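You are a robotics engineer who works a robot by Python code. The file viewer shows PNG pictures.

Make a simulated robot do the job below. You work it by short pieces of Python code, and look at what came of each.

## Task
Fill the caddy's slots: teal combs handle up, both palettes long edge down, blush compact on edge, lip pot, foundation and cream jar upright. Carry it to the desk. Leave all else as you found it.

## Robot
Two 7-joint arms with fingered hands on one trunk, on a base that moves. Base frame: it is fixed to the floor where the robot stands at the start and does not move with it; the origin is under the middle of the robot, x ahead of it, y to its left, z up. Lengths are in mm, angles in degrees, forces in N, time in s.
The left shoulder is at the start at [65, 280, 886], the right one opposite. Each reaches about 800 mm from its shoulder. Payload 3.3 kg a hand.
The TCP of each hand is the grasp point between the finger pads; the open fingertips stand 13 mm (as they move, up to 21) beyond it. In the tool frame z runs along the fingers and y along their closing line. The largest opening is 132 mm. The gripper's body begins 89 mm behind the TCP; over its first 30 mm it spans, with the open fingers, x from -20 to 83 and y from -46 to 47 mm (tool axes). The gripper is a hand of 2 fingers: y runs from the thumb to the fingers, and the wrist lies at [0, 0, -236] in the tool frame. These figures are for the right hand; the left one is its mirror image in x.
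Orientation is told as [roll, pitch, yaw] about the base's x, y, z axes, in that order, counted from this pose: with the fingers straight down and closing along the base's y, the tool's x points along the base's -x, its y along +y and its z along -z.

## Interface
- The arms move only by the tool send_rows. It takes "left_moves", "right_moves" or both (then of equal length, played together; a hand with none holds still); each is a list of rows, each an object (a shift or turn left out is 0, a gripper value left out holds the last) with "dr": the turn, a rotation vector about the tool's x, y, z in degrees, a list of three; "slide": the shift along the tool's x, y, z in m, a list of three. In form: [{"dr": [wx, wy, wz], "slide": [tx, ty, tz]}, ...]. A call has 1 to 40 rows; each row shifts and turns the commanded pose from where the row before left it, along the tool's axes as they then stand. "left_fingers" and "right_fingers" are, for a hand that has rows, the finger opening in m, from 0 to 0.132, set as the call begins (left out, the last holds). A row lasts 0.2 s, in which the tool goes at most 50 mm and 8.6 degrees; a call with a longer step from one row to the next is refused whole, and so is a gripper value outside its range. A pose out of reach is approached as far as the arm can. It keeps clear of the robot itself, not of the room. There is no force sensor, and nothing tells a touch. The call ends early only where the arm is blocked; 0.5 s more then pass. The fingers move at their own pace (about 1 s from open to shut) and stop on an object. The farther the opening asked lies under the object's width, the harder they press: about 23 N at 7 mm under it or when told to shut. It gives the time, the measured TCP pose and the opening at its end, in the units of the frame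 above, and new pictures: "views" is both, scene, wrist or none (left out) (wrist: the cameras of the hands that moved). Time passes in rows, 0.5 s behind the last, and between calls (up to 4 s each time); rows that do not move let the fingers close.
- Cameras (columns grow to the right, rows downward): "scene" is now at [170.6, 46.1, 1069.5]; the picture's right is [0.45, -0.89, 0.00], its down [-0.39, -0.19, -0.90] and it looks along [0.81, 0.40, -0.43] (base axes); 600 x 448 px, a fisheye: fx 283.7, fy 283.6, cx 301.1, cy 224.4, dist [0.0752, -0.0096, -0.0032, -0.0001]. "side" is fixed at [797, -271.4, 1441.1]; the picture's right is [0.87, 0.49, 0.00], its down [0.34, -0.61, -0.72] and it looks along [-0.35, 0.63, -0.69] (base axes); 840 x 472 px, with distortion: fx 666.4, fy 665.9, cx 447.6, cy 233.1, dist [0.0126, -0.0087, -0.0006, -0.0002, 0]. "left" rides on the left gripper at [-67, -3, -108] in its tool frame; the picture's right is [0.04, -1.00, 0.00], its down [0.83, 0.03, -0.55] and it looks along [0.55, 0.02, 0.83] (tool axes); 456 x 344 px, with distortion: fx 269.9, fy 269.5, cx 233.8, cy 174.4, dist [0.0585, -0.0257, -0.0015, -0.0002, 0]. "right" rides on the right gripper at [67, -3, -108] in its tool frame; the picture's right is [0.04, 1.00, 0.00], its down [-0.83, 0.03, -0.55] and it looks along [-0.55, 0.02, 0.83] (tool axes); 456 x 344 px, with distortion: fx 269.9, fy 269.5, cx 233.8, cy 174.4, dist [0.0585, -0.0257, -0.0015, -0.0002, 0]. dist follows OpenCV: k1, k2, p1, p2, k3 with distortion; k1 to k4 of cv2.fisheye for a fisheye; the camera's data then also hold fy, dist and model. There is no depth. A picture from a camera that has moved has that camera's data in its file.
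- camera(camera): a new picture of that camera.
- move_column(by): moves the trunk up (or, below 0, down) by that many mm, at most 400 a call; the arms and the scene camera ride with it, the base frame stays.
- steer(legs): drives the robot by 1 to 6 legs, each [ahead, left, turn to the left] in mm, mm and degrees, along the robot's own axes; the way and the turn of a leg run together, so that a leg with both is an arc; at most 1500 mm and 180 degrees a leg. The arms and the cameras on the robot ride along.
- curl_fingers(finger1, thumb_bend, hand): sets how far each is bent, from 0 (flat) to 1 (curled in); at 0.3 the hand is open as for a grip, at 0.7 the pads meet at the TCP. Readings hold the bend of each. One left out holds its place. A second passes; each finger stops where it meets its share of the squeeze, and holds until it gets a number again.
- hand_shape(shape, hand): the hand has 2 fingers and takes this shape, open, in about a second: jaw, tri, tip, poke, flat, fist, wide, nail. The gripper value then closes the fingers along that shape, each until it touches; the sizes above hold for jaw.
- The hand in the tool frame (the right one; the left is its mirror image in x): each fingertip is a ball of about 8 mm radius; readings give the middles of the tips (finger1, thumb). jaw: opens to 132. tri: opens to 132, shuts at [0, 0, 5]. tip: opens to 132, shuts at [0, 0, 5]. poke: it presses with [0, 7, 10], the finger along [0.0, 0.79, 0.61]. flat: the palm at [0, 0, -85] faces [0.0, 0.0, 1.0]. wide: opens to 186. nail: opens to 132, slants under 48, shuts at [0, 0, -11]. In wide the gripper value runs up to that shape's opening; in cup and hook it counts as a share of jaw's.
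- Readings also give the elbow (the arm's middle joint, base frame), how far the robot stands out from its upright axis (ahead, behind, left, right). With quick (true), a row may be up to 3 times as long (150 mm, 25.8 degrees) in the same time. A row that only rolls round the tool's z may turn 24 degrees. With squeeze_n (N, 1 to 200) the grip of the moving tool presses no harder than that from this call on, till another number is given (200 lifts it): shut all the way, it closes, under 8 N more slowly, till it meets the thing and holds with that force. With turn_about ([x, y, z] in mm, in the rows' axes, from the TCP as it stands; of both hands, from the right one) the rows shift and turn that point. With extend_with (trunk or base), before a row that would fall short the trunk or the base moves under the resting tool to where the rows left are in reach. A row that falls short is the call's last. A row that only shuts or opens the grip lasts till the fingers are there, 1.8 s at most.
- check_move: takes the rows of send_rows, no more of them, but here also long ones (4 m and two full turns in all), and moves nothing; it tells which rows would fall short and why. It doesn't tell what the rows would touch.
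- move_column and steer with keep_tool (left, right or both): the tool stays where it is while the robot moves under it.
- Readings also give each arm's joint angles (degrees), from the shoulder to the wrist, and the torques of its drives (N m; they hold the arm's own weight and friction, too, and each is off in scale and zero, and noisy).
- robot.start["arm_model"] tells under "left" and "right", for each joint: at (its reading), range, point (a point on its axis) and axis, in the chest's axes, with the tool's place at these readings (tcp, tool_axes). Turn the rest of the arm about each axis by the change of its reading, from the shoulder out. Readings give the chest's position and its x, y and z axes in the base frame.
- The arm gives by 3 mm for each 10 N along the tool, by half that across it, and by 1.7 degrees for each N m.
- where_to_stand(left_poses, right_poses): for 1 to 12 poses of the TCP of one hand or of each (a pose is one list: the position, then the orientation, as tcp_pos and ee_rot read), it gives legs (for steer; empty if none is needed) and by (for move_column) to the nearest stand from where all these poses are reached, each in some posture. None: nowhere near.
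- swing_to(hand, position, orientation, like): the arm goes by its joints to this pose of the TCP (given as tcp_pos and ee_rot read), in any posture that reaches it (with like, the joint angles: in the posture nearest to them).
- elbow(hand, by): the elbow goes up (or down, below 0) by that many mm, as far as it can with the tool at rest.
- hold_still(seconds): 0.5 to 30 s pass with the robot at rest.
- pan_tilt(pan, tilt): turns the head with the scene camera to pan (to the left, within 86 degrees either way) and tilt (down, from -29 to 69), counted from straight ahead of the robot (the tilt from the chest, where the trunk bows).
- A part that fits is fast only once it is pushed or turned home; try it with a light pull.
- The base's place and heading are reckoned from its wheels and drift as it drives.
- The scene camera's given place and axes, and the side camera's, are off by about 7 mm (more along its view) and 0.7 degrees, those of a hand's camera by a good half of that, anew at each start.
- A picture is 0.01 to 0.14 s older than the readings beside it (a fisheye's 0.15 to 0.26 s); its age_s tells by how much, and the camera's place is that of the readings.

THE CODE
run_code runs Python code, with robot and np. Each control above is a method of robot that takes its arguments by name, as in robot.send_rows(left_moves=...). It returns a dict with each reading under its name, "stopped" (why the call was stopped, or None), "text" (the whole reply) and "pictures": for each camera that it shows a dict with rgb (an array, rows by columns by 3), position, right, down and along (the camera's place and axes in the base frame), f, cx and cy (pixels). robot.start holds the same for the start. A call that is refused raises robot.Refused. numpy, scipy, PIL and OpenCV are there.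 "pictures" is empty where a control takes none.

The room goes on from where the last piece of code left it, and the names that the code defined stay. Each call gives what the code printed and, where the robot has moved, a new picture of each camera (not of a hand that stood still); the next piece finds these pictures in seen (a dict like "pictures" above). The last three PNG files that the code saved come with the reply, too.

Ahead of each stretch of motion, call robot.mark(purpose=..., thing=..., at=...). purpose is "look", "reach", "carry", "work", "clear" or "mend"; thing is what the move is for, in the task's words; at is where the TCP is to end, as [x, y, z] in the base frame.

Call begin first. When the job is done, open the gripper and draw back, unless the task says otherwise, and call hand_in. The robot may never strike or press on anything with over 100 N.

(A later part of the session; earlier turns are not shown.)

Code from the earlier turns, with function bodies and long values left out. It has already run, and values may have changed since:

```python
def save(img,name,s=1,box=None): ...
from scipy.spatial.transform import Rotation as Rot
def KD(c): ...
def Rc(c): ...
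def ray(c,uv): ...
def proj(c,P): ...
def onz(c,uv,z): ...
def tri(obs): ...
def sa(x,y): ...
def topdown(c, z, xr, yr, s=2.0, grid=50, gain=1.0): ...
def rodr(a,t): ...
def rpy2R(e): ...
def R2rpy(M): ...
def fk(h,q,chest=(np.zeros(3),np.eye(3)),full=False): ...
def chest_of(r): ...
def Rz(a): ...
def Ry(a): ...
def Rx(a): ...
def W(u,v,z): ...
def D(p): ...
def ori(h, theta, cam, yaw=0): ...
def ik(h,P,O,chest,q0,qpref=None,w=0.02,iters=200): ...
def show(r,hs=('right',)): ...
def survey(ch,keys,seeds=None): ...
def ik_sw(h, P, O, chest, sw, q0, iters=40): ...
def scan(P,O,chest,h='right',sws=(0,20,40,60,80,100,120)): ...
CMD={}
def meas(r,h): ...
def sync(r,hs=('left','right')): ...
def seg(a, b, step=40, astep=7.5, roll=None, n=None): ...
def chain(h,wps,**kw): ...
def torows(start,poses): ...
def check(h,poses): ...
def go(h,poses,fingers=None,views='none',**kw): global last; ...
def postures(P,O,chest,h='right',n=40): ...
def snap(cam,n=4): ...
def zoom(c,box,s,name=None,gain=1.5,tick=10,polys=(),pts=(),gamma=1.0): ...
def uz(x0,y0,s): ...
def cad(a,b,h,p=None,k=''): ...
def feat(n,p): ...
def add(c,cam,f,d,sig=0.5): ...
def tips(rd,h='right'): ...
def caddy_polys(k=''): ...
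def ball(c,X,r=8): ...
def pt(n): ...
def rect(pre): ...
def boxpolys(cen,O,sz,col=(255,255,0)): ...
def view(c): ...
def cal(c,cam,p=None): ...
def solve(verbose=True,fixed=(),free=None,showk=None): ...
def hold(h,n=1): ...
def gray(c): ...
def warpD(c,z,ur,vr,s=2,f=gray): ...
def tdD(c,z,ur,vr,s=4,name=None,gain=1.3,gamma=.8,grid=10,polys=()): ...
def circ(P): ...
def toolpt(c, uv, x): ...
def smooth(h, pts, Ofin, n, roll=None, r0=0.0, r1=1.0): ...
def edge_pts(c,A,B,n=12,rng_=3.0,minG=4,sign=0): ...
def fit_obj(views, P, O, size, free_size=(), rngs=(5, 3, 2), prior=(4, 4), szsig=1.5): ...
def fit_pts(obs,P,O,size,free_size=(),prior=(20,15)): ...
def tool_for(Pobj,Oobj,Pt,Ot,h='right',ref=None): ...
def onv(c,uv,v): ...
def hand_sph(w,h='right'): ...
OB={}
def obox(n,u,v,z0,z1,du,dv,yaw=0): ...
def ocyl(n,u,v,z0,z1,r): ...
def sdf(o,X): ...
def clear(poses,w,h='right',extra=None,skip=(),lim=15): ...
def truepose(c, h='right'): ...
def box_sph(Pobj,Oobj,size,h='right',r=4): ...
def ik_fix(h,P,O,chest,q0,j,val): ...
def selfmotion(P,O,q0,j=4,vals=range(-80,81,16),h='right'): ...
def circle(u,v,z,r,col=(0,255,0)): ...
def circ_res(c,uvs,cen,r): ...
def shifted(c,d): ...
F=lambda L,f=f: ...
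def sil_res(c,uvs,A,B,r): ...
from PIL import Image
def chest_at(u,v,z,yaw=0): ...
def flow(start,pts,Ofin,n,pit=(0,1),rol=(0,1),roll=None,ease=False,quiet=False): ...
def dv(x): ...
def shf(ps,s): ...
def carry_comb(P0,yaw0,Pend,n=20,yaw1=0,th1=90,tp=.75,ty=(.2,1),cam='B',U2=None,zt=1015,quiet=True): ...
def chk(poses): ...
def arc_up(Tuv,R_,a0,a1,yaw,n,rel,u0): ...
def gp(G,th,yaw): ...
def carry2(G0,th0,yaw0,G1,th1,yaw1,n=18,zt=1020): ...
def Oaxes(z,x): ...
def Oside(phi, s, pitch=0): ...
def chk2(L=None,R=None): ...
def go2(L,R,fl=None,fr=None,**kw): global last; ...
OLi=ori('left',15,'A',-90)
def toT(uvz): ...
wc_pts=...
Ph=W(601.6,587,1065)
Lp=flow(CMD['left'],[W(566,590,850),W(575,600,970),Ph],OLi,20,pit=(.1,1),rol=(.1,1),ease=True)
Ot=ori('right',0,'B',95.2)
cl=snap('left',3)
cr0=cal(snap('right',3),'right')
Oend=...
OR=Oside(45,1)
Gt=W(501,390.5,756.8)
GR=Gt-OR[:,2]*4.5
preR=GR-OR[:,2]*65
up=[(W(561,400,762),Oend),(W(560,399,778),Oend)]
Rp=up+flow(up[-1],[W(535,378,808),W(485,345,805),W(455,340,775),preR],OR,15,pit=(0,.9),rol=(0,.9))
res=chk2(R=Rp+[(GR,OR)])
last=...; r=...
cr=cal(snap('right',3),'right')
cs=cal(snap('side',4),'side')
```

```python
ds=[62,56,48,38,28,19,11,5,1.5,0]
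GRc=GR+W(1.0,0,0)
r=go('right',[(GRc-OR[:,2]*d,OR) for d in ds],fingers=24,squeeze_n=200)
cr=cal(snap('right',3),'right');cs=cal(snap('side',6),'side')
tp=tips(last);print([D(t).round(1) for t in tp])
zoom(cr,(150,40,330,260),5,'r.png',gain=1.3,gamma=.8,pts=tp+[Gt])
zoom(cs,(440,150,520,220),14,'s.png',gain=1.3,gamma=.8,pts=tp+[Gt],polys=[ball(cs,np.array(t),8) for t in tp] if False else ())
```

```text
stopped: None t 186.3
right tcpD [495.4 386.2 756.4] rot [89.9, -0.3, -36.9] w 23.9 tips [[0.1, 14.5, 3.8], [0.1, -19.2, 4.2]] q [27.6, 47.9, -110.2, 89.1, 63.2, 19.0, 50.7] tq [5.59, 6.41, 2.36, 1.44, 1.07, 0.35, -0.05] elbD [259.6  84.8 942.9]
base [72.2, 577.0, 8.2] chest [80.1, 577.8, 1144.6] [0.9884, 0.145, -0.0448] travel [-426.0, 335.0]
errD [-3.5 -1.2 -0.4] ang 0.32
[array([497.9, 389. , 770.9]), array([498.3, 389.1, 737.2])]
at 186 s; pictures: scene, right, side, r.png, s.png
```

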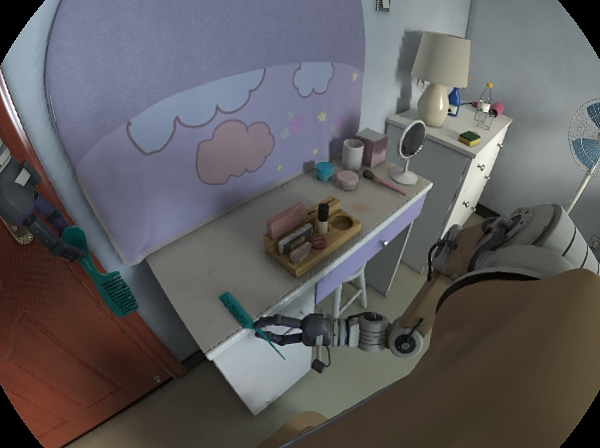

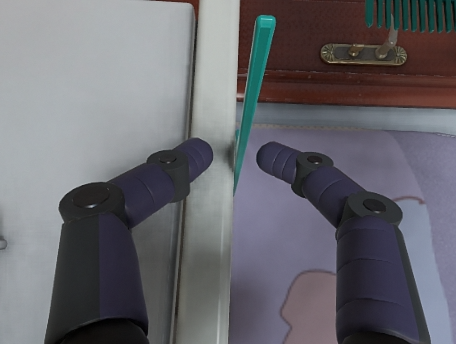

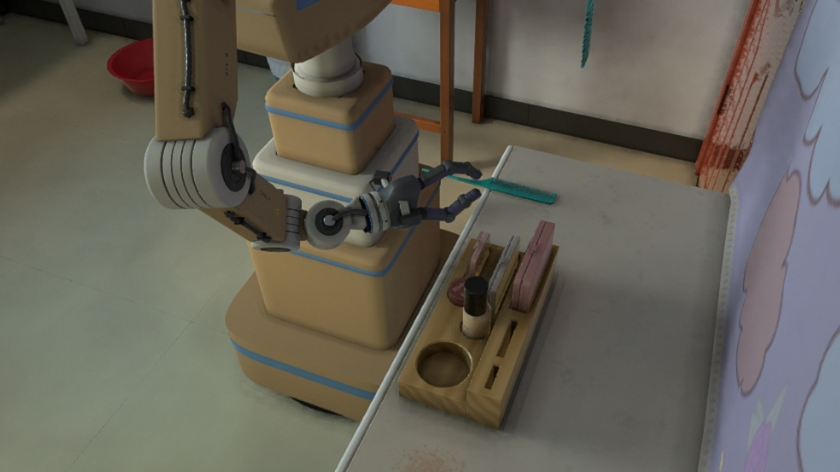

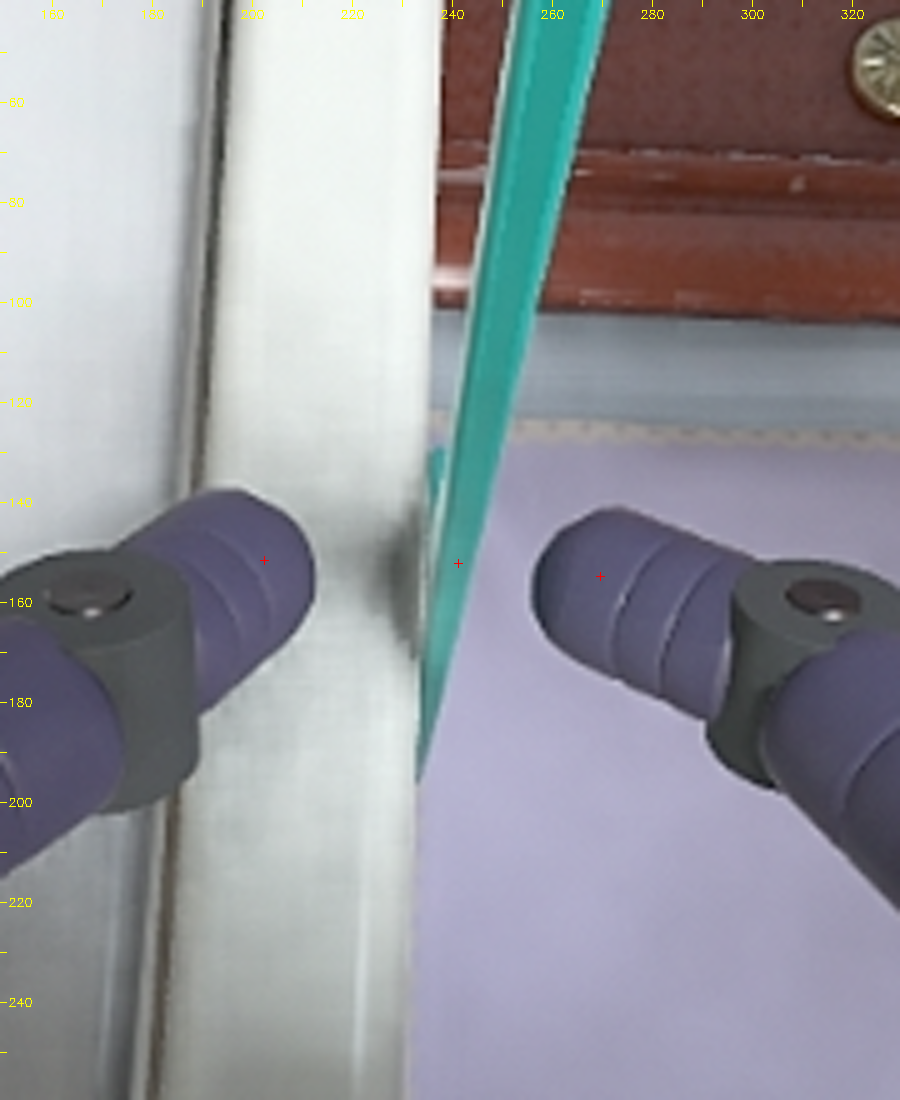

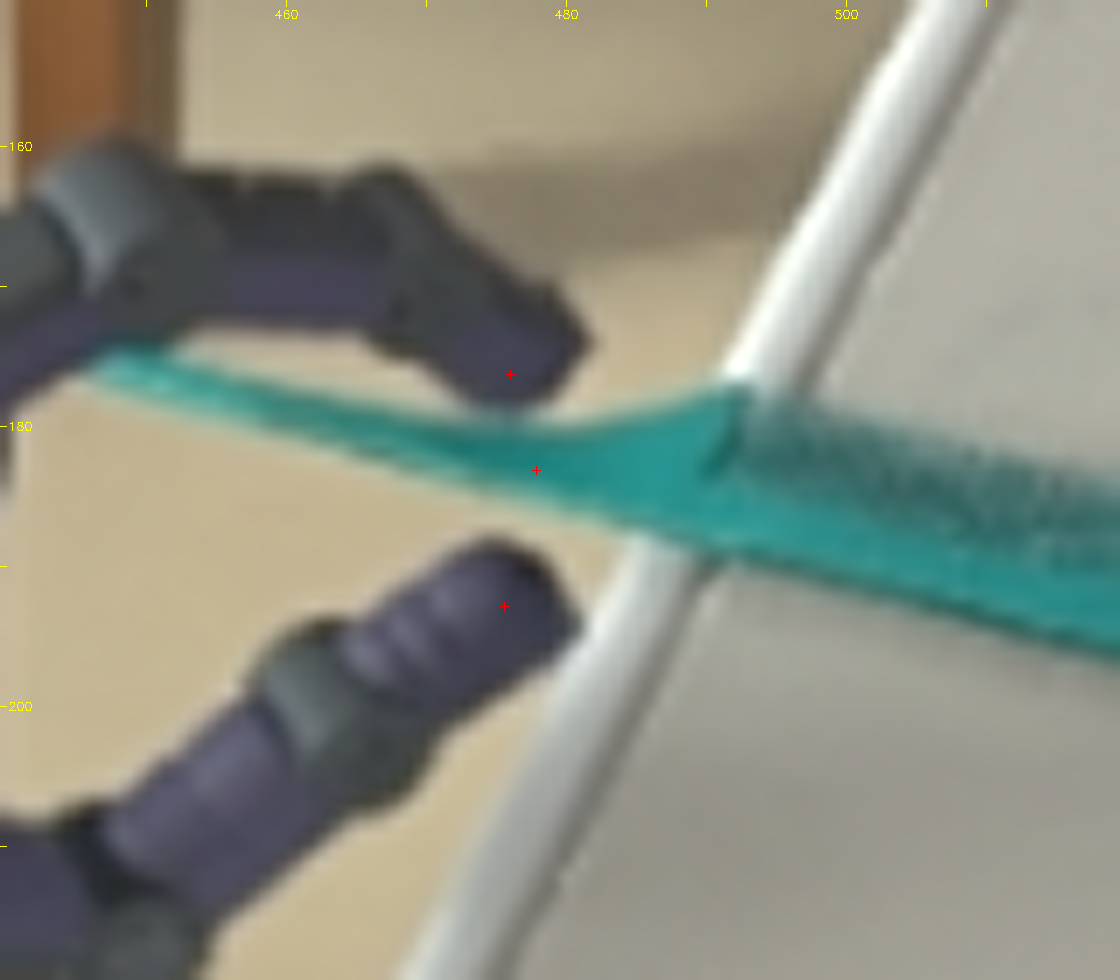

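```python
GR2=GRc+W(3.3,0.6,1.7)
r=go('right',[(GR2,OR)])
r=go('right',hold('right',1),fingers=0)
cs0=cal(snap('side',6),'side');cr0=cal(snap('right',3),'right');rd_tc=last
zoom(cs0,(440,150,570,220),9,'s.png',gain=1.3,gamma=.8,pts=tips(last))
zoom(cr0,(170,0,310,240),4.5,'r.png',gain=1.3,gamma=.8,pts=tips(last))
```

```text
stopped: None t 186.9
right tcpD [499.4 386.7 757.6] rot [89.9, -0.2, -37.0] w 24.8 tips [[-0.2, 19.8, 5.1], [0.6, -21.5, 4.6]] q [28.1, 48.1, -110.1, 89.7, 62.7, 18.7, 50.6] tq [5.1, 5.41, 2.48, 1.14, 1.1, 0.36, -0.07] elbD [266.8  85.3 947.4]
base [72.2, 577.0, 8.2] chest [80.1, 577.8, 1144.6] [0.9884, 0.145, -0.0449] travel [-426.0, 335.0]
errD [-2.8 -1.2 -0.9] ang 0.25
stopped: None t 188.4
right tcpD [499.3 386.7 757.5] rot [89.9, -0.2, -37.0] w 0.7 tips [[0.6, 9.3, 4.0], [0.8, -5.4, 4.3]] q [28.1, 48.1, -110.1, 89.6, 62.7, 18.7, 50.6] tq [5.41, 5.71, 2.31, 1.27, 1.09, 0.38, -0.03] elbD [266.8  85.3 947.4]
base [72.2, 577.0, 8.2] chest [80.1, 577.8, 1144.6] [0.9884, 0.145, -0.0448] travel [-426.0, 335.0]
errD [-2.8 -1.2 -1. ] ang 0.25
at 188 s; pictures: scene, right, side, s.png, r.png
```

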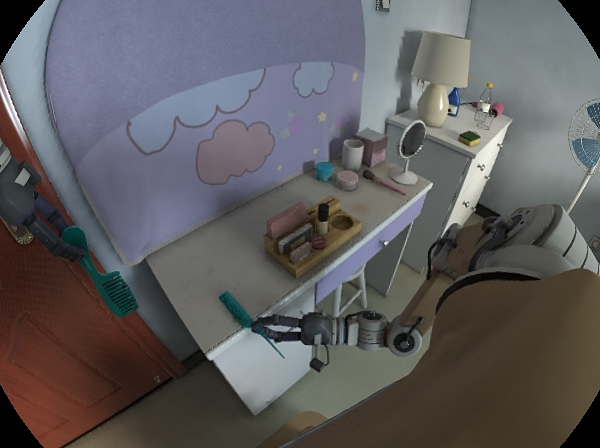

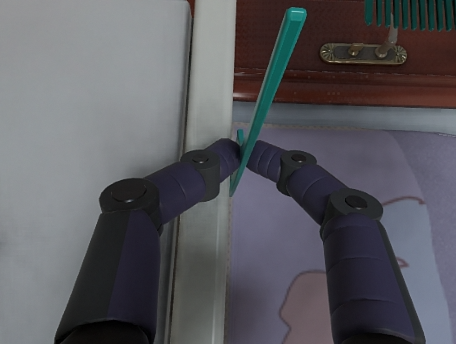

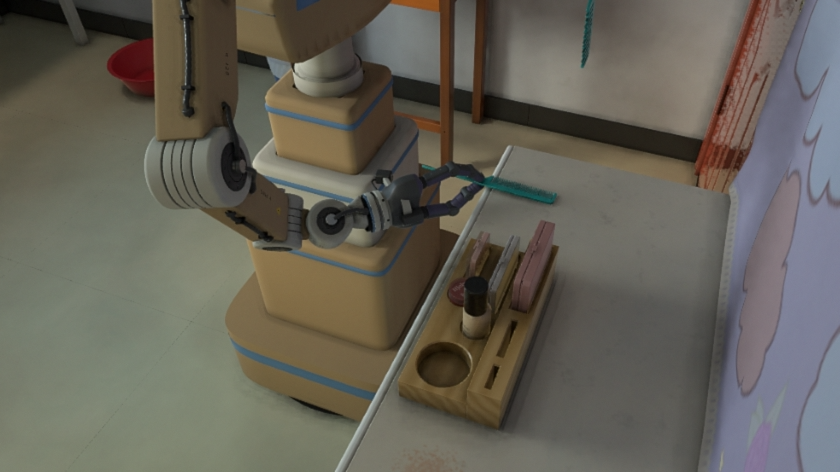

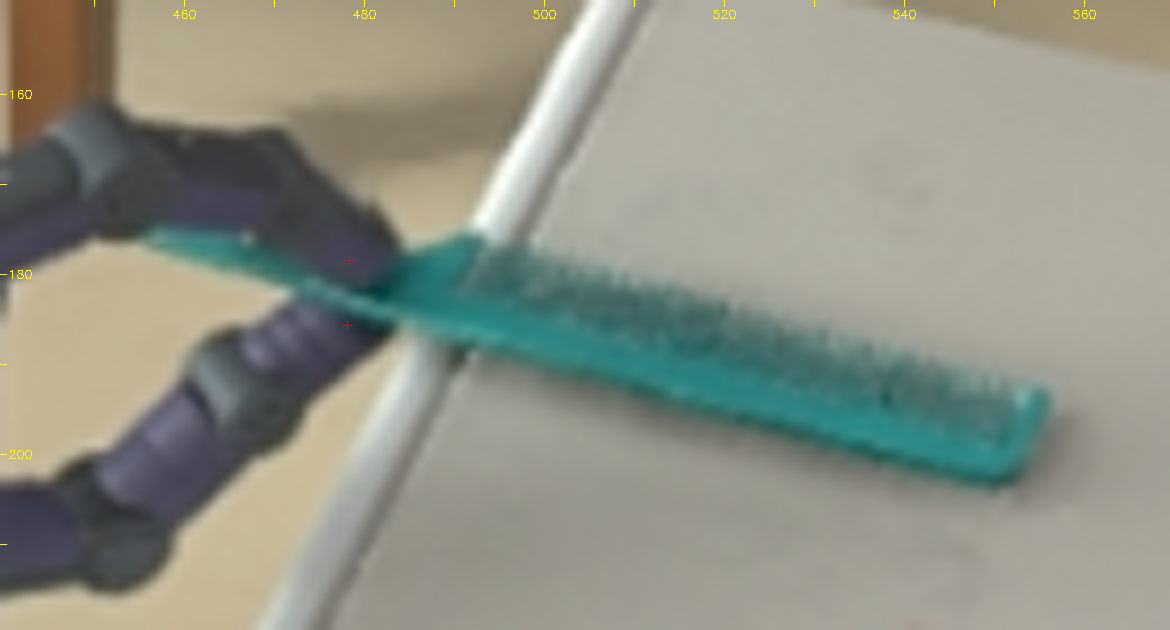

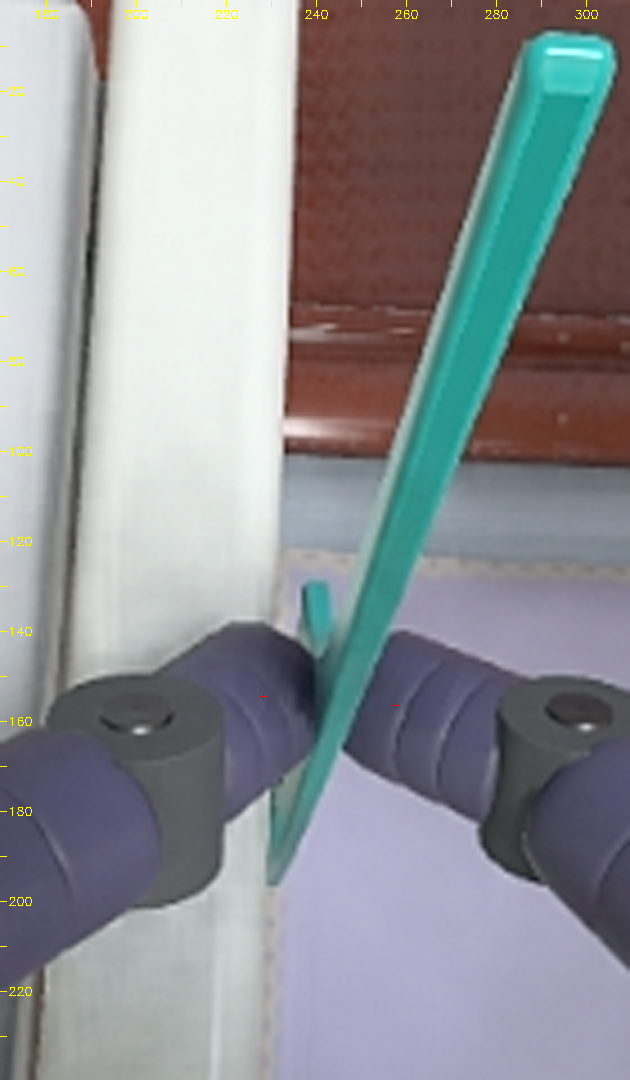

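```python
ORi=ori('right',45,'B',90)
Pg,Og=meas(rd_tc,'right')
tc_pts=np.array([Og.T@(W(*p)-Pg) for p in [(622,385,756.8),(622,411.5,756.8),(518,411.5,759),(518,385,759),(406,390,762),(622,398,756.8)]]);print(tc_pts.round(1))
Pr=W(520,421,1005)
dR=Rot.from_matrix(ORi@OR.T).as_rotvec();print(dv(np.degrees(dR)))
n=17;t=np.arange(1,n+1)/n;s=0.5*t+0.5*(3*t**2-2*t**3);a=np.clip((t-.18)/.82,0,1)
Rp=[(GR2+(Pr-GR2)*b,Rot.from_rotvec(dR*c).as_matrix()@OR) for b,c in zip(s,a)]
print([D(p+o@tc_pts[5]).round() for p,o in Rp])
res=chk2(R=Rp);print(res)
# later poses as they would lie from here
S_=W(-42,501,0)
print(chk2(R=Rp+[(W(643,15,960)+W(-42,0,0)+W(0,400,0),ORi)]))
if res=='OK':
    robot.mark(purpose='carry',thing='teal tail comb',at=[float(x) for x in W(643.6,15,890)])
    r=go('right',Rp)
cr=cal(snap('right',3),'right');cs=cal(snap('side',4),'side');cc=cal(snap('scene',4),'scene')
P_,O_=meas(last,'right');PL,OL_=meas(last,'left')
zoom(cr,(140,0,340,260),4,'r.png',gain=1.3,gamma=.8,pts=[P_+O_@p for p in tc_pts])
zoom(cc,(0,130,300,340),4.5,'c.png',gain=1.4,gamma=.75,pts=[P_+O_@p for p in tc_pts]+[PL+OL_@p for p in wc_pts])
```

```text
[[-87.8  -0.9  85.7]
 [-69.1  -0.8 104.4]
 [  4.3   1.6  30.8]
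 [-14.4   1.5  12.1]
 [ 68.1   4.6 -63.8]
 [-78.6  -0.8  94.9]]
[ 0. 90. -0.]
[array([625., 401., 766.]), array([626., 402., 777.]), array([627., 404., 790.]), array([627., 406., 791.]), array([626., 408., 793.]), array([624., 410., 797.]), array([620., 412., 801.]), array([614., 415., 807.]), array([607., 417., 814.]), array([600., 420., 822.]), array([590., 422., 830.]), array([580., 424., 839.]), array([569., 426., 848.]), array([558., 428., 857.]), array([545., 430., 866.]), array([532., 431., 874.]), array([519., 433., 882.])]
OK
OK
stopped: None t 193.0
right tcpD [ 518.6  421.4 1004.1] rot [-0.1, 45.0, -81.7] w 1.2 tips [[0.6, 9.3, 4.0], [0.8, -5.4, 4.3]] q [107.8, 55.5, -91.9, 115.8, -51.2, 30.2, 166.7] tq [12.0, -0.05, 6.46, -2.13, 0.97, -0.03, -0.02] elbD [ 360.    59.8 1195.3]
base [72.2, 577.0, 8.2] chest [80.5, 578.4, 1147.4] [0.9884, 0.1451, -0.0444] travel [-426.0, 335.0]
errD [-1.4  0.4 -0.9] ang 0.28
at 193 s; pictures: scene, right, side, r.png, c.png
```

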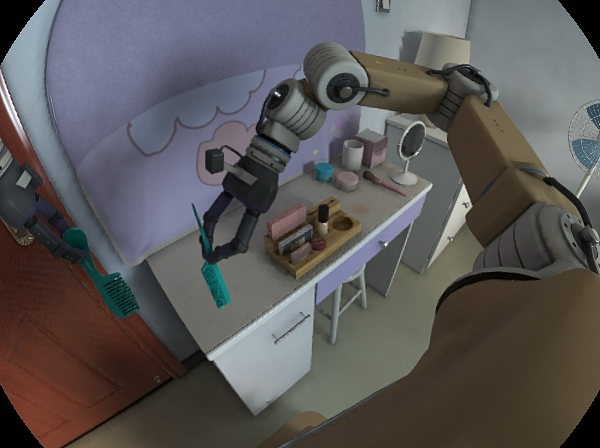

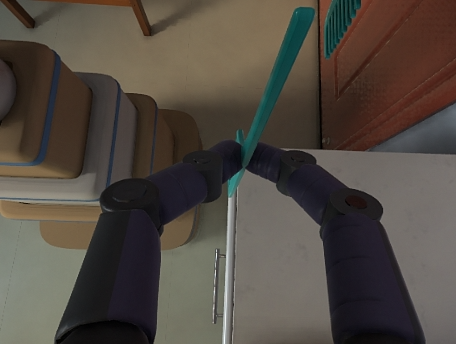

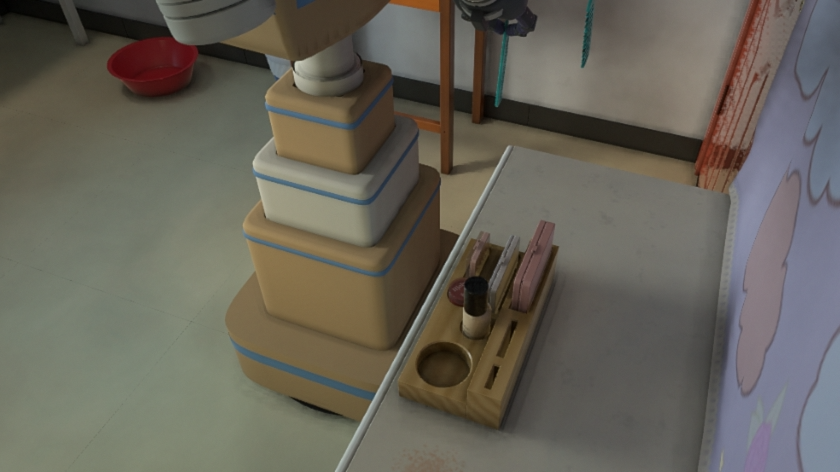

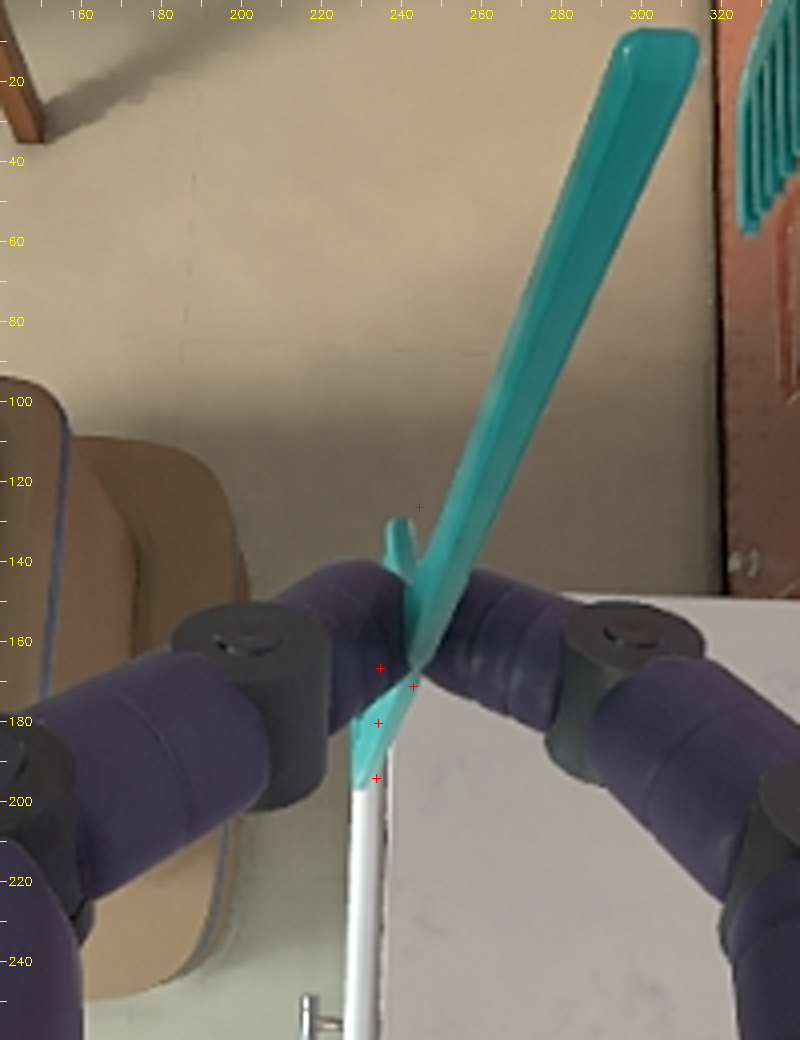

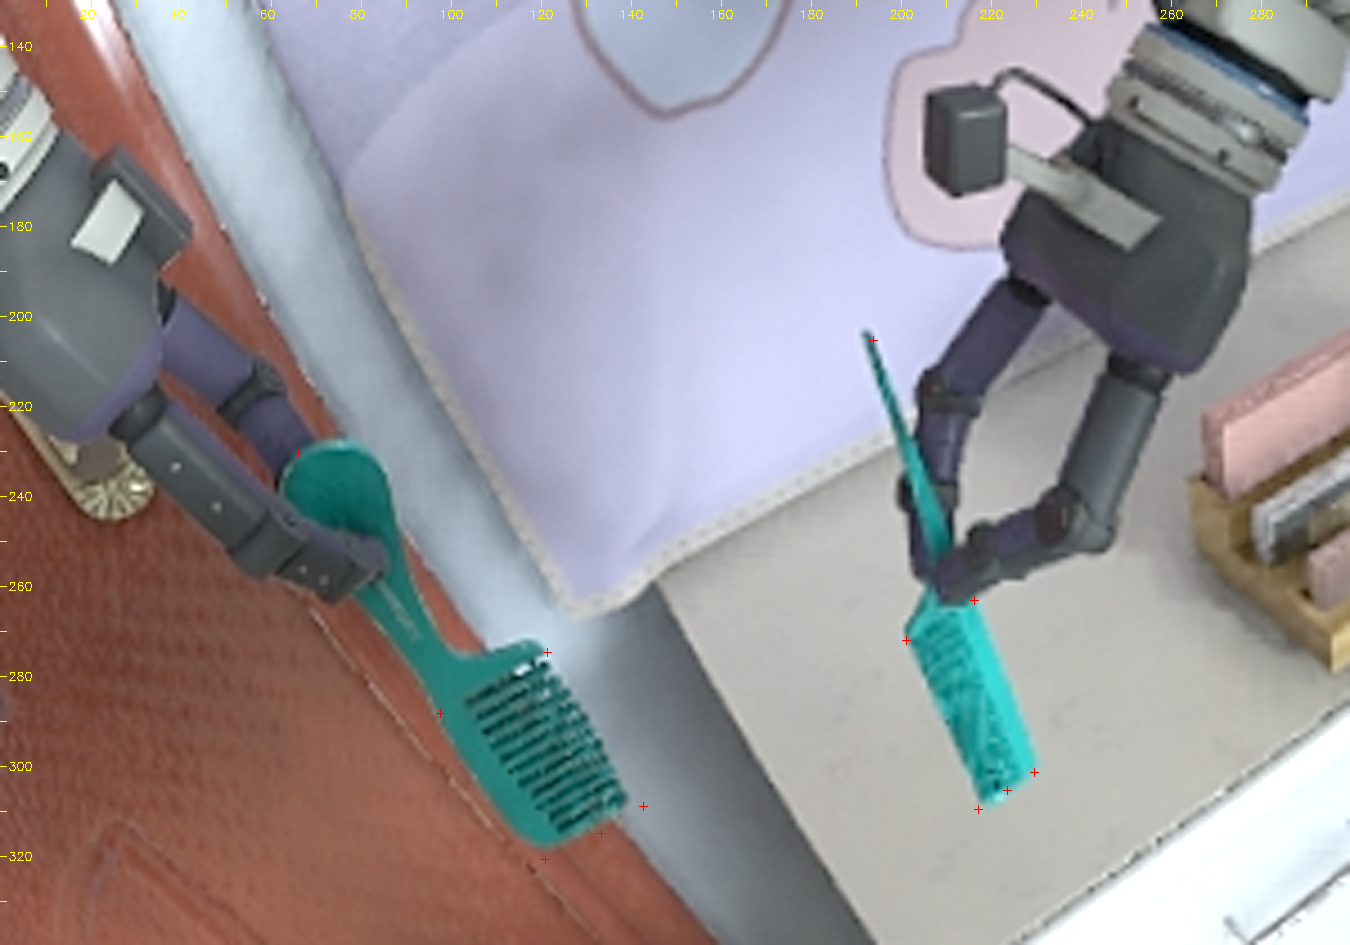

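```python
for px in [(333,343),(367,308),(421,272),(256,414),(312,366)]: print(px,D(onz(cc,px,0)).round())
for n_ in ('tail','thead'):OB.pop(n_,None)
sw=np.array([(*p,3) for p in wc_pts]);st=np.array([(*p,3) for p in tc_pts])
clear([(PL+W(42,-501,0)*a,OL_) for a in np.linspace(0,1,60)],2,'left',sw,lim=40)
clear([(P_+W(42,-501,0)*a,O_) for a in np.linspace(0,1,60)],2,'right',st,lim=40)
zoom(cc,(240,230,460,430),5,'c.png',gain=1.4,gamma=.75)
```

```text
(333, 343) [554.   2.   0.]
(367, 308) [ 566. -273.    0.]
(421, 272) [ 485. -706.    0.]
(256, 414) [533. 489.   0.]
(312, 366) [538. 157.   0.]
clear {'pink': (21.4, 53, [-37.0, 1.0, 173.0]), 'found': (29.0, 54, [-18.0, 1.0, 177.0])}
clear {'found': (35.4, 41, [-69.0, -1.0, 104.0])}
at 193 s; pictures: c.png
```

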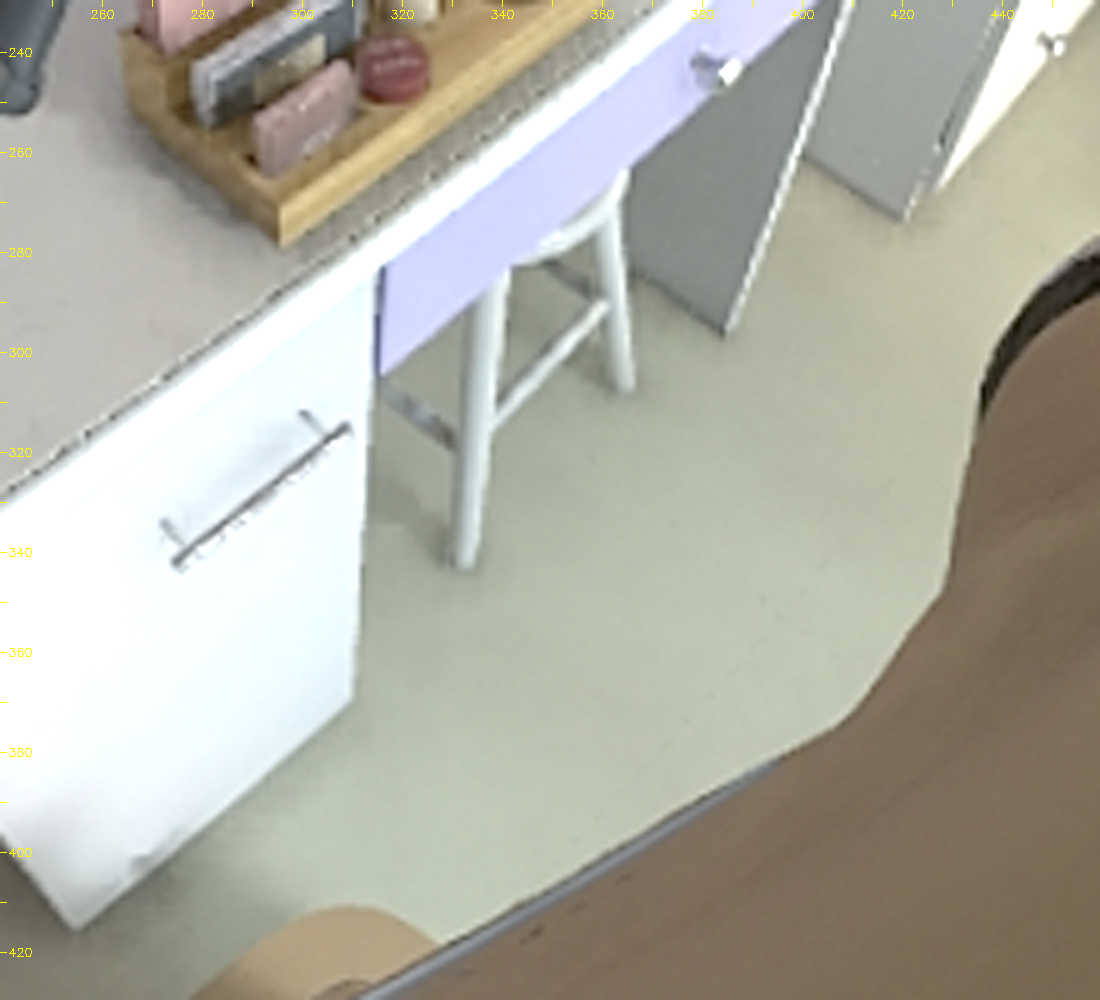

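```python
robot.mark(purpose='carry',thing='wide teal comb',at=[float(x) for x in W(643.6,86,950)])
b0=np.array(last['robot x, y, heading']);C0=dict(CMD)
r=robot.steer(legs=[[42,-501,0]]);last=r;show(r,('left','right'))
r=robot.pan_tilt(pan=0,tilt=35);last=r
b1=np.array(r['robot x, y, heading']);print(b1,D(np.r_[b1[:2],0]))
def ride(pose,b0,b1):
    dR=Rz(b1[2]-b0[2]);return (dR@(pose[0]-np.r_[b0[:2],0])+np.r_[b1[:2],0],dR@pose[1])
for h in('left','right'):
    CMD[h]=ride(C0[h],b0,b1);print(h,D(CMD[h][0]),D(meas(r,h)[0]))
cl=snap('left',4);cr=cal(snap('right',4),'right');cs=cal(snap('side',6),'side');cc=cal(snap('scene',6),'scene')
zoom(cs,(380,130,640,440),3.5,'s.png',gain=1.4,gamma=.8,polys=caddy_polys(),pts=tips(last)+tips(last,'left'))
zoom(cc,(150,60,450,360),3.6,'c.png',gain=1.3,gamma=.8,polys=caddy_polys())
zoom(cl,(0,0,456,344),2.6,'l.png',gain=1.4,gamma=.8,polys=caddy_polys())
```

```text
stopped: None t 196.3
left tcpD [ 641.9   92.2 1064. ] rot [0.3, 14.9, 97.6] w 1.9 tips [[0.4, 8.0, 3.7], [0.4, -5.7, 4.2]] q [131.5, -6.9, -118.5, 55.9, -67.0, 57.2, -19.7] tq [13.64, 4.23, 2.61, -3.77, 0.19, -0.04, -0.05] elbD [ 446.6  294.1 1318.7]
right tcpD [ 556.9  -71.8 1005.7] rot [0.0, 45.1, -82.0] w 1.3 tips [[0.6, 9.3, 4.0], [0.8, -5.4, 4.3]] q [107.8, 55.5, -91.9, 115.8, -51.2, 30.2, 166.6] tq [11.34, -0.48, 6.37, -1.98, 0.98, -0.03, -0.03] elbD [ 398.5 -429.  1198.1]
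base [177.2, 95.6, 7.9] chest [187.8, 97.8, 1147.7] [0.9894, 0.1383, -0.0444] travel [-429.0, 332.0]
[177.2  95.9   7.9] [188.9  70.    0. ]
left [ 637.9   93.6 1065. ] [ 641.2   93.8 1065. ]
right [ 555.4  -72.  1005. ] [ 555.7  -71.6 1004.8]
at 198 s; pictures: scene, right, left, side, s.png, c.png, l.png
```

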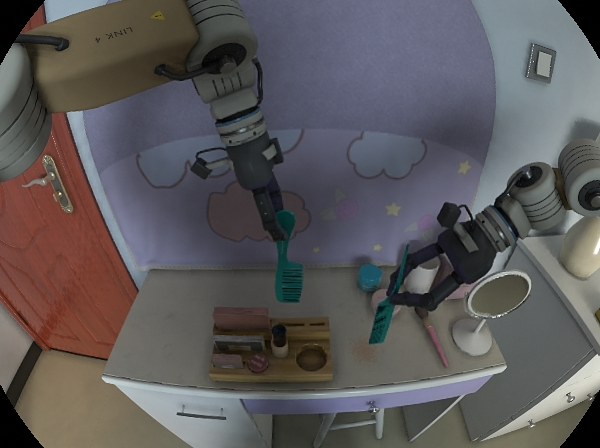

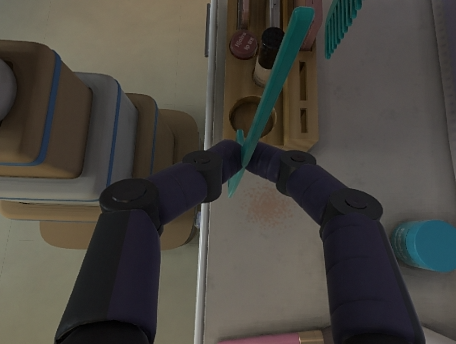

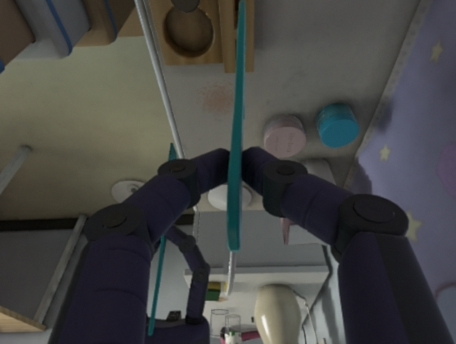

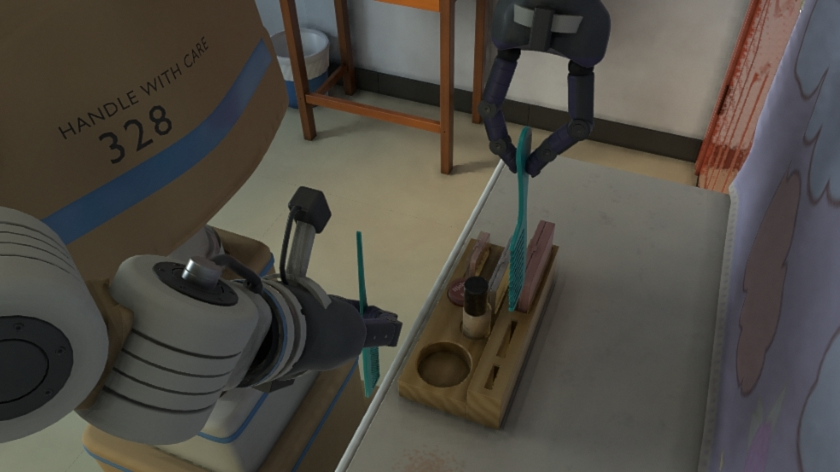

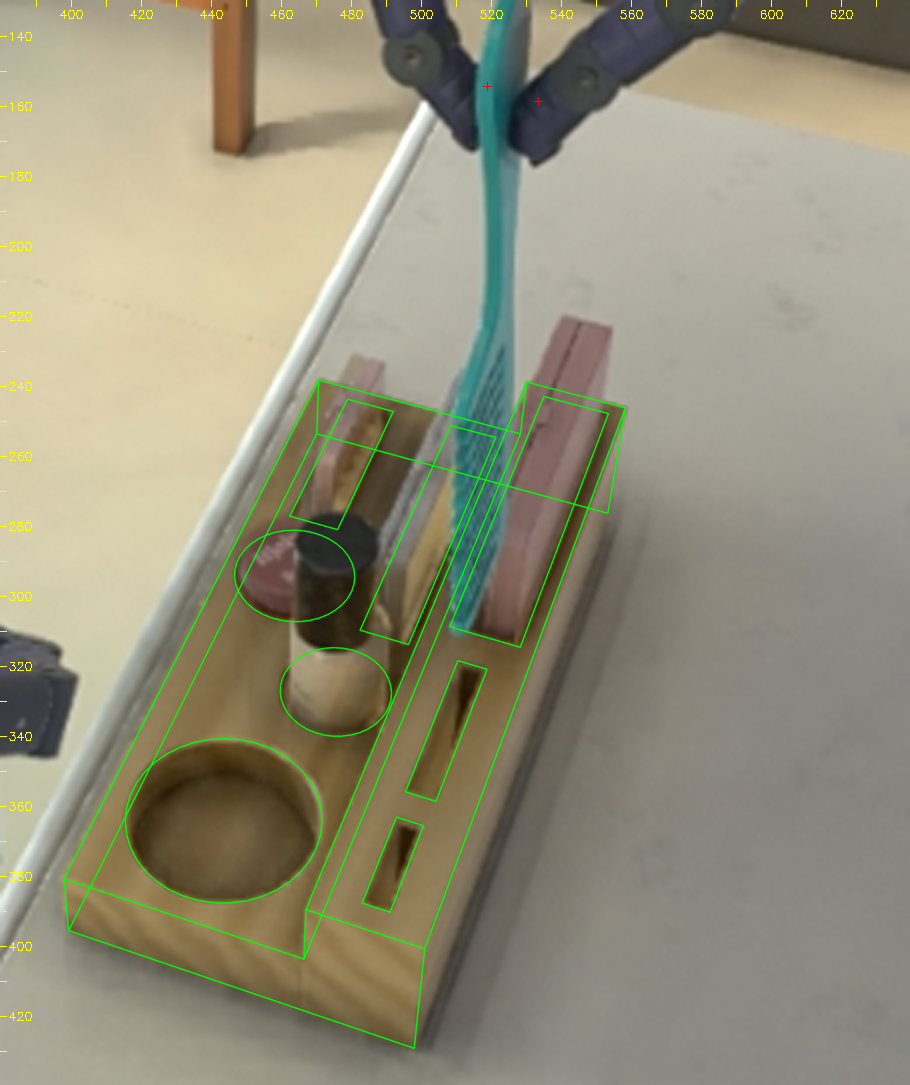

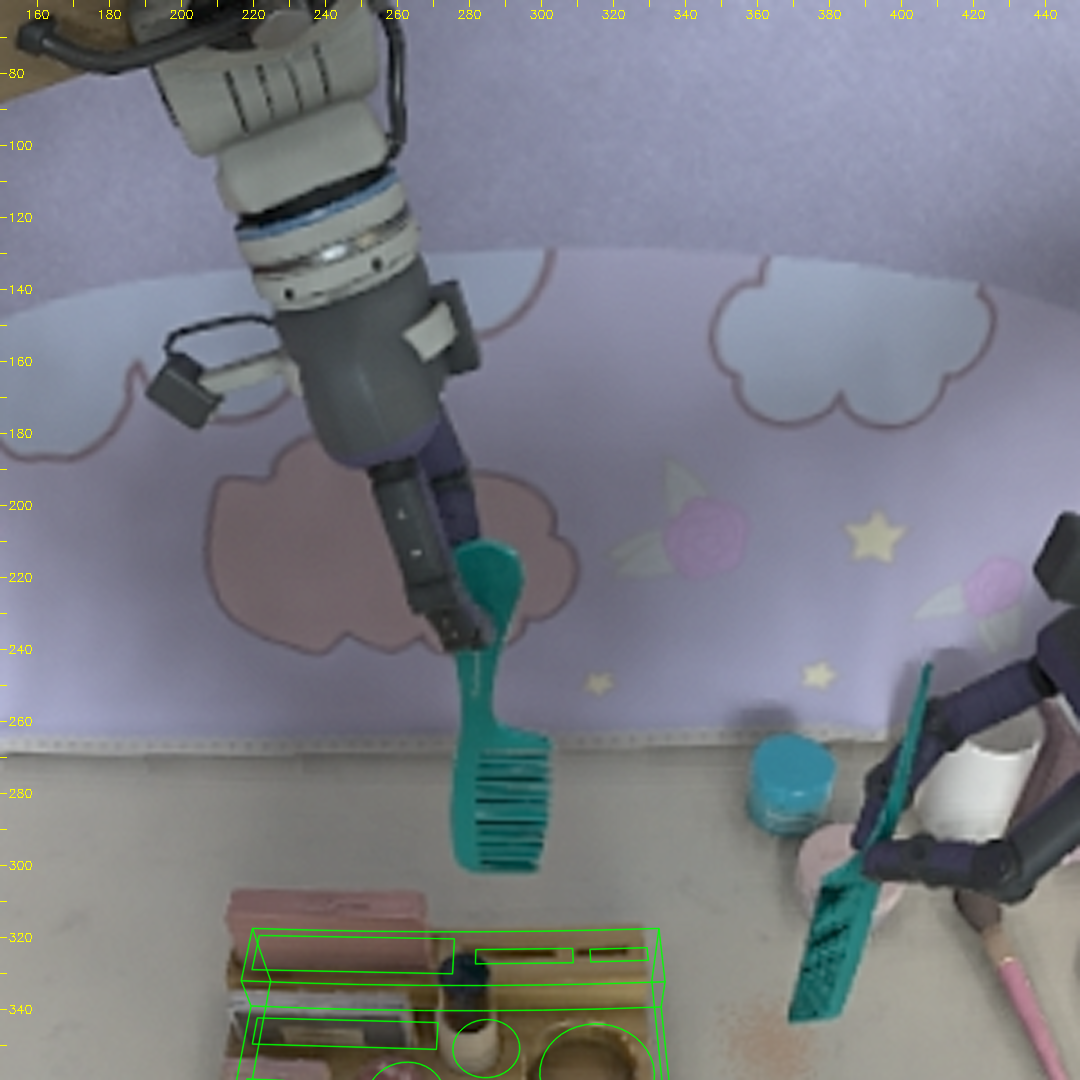

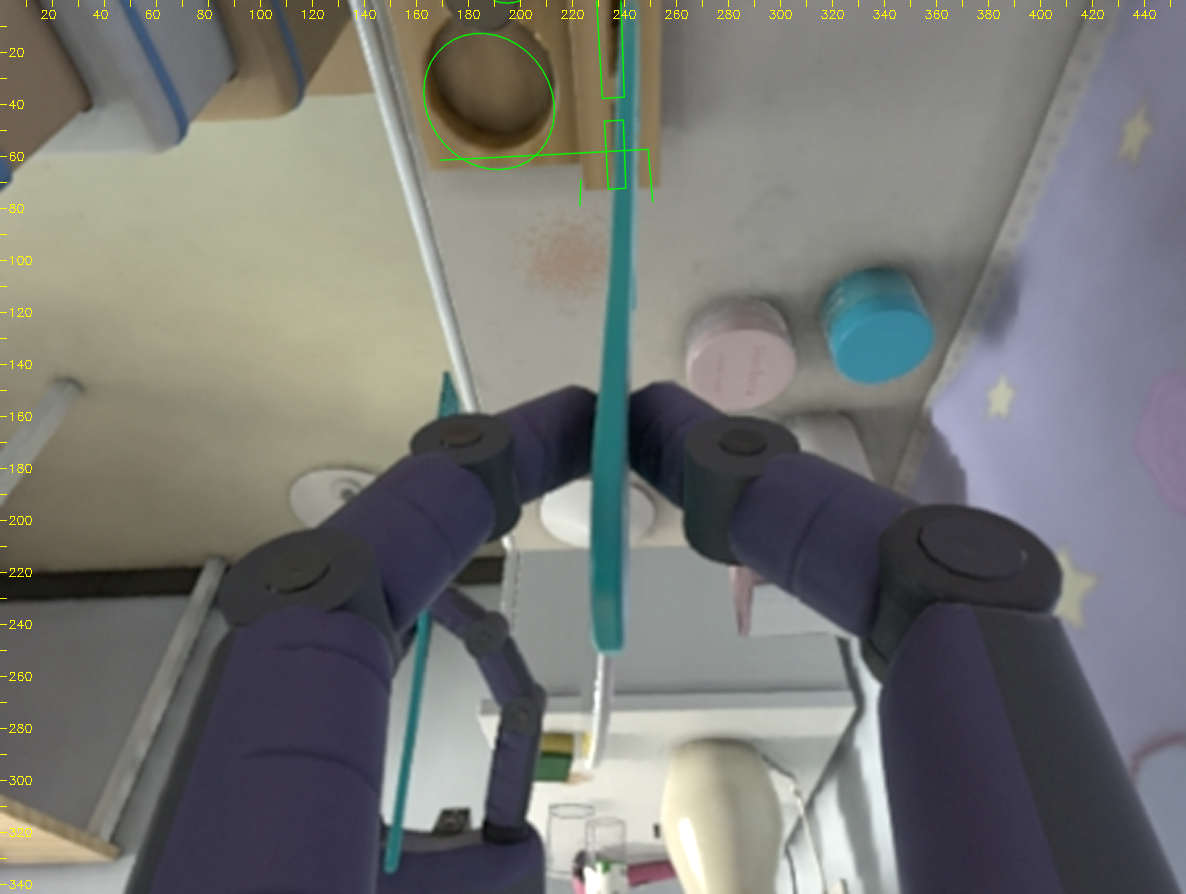

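```python
zoom(cr,(205,0,375,170),7,'r.png',gain=1.7,gamma=.75,polys=caddy_polys())
zoom(cr,(205,0,375,170),7,'r2.png',gain=1.7,gamma=.75)
zoom(cc,(200,295,345,390),8.5,'c.png',gain=1.4,gamma=.75)
```

```text
at 198 s; pictures: r.png, r2.png, c.png
```

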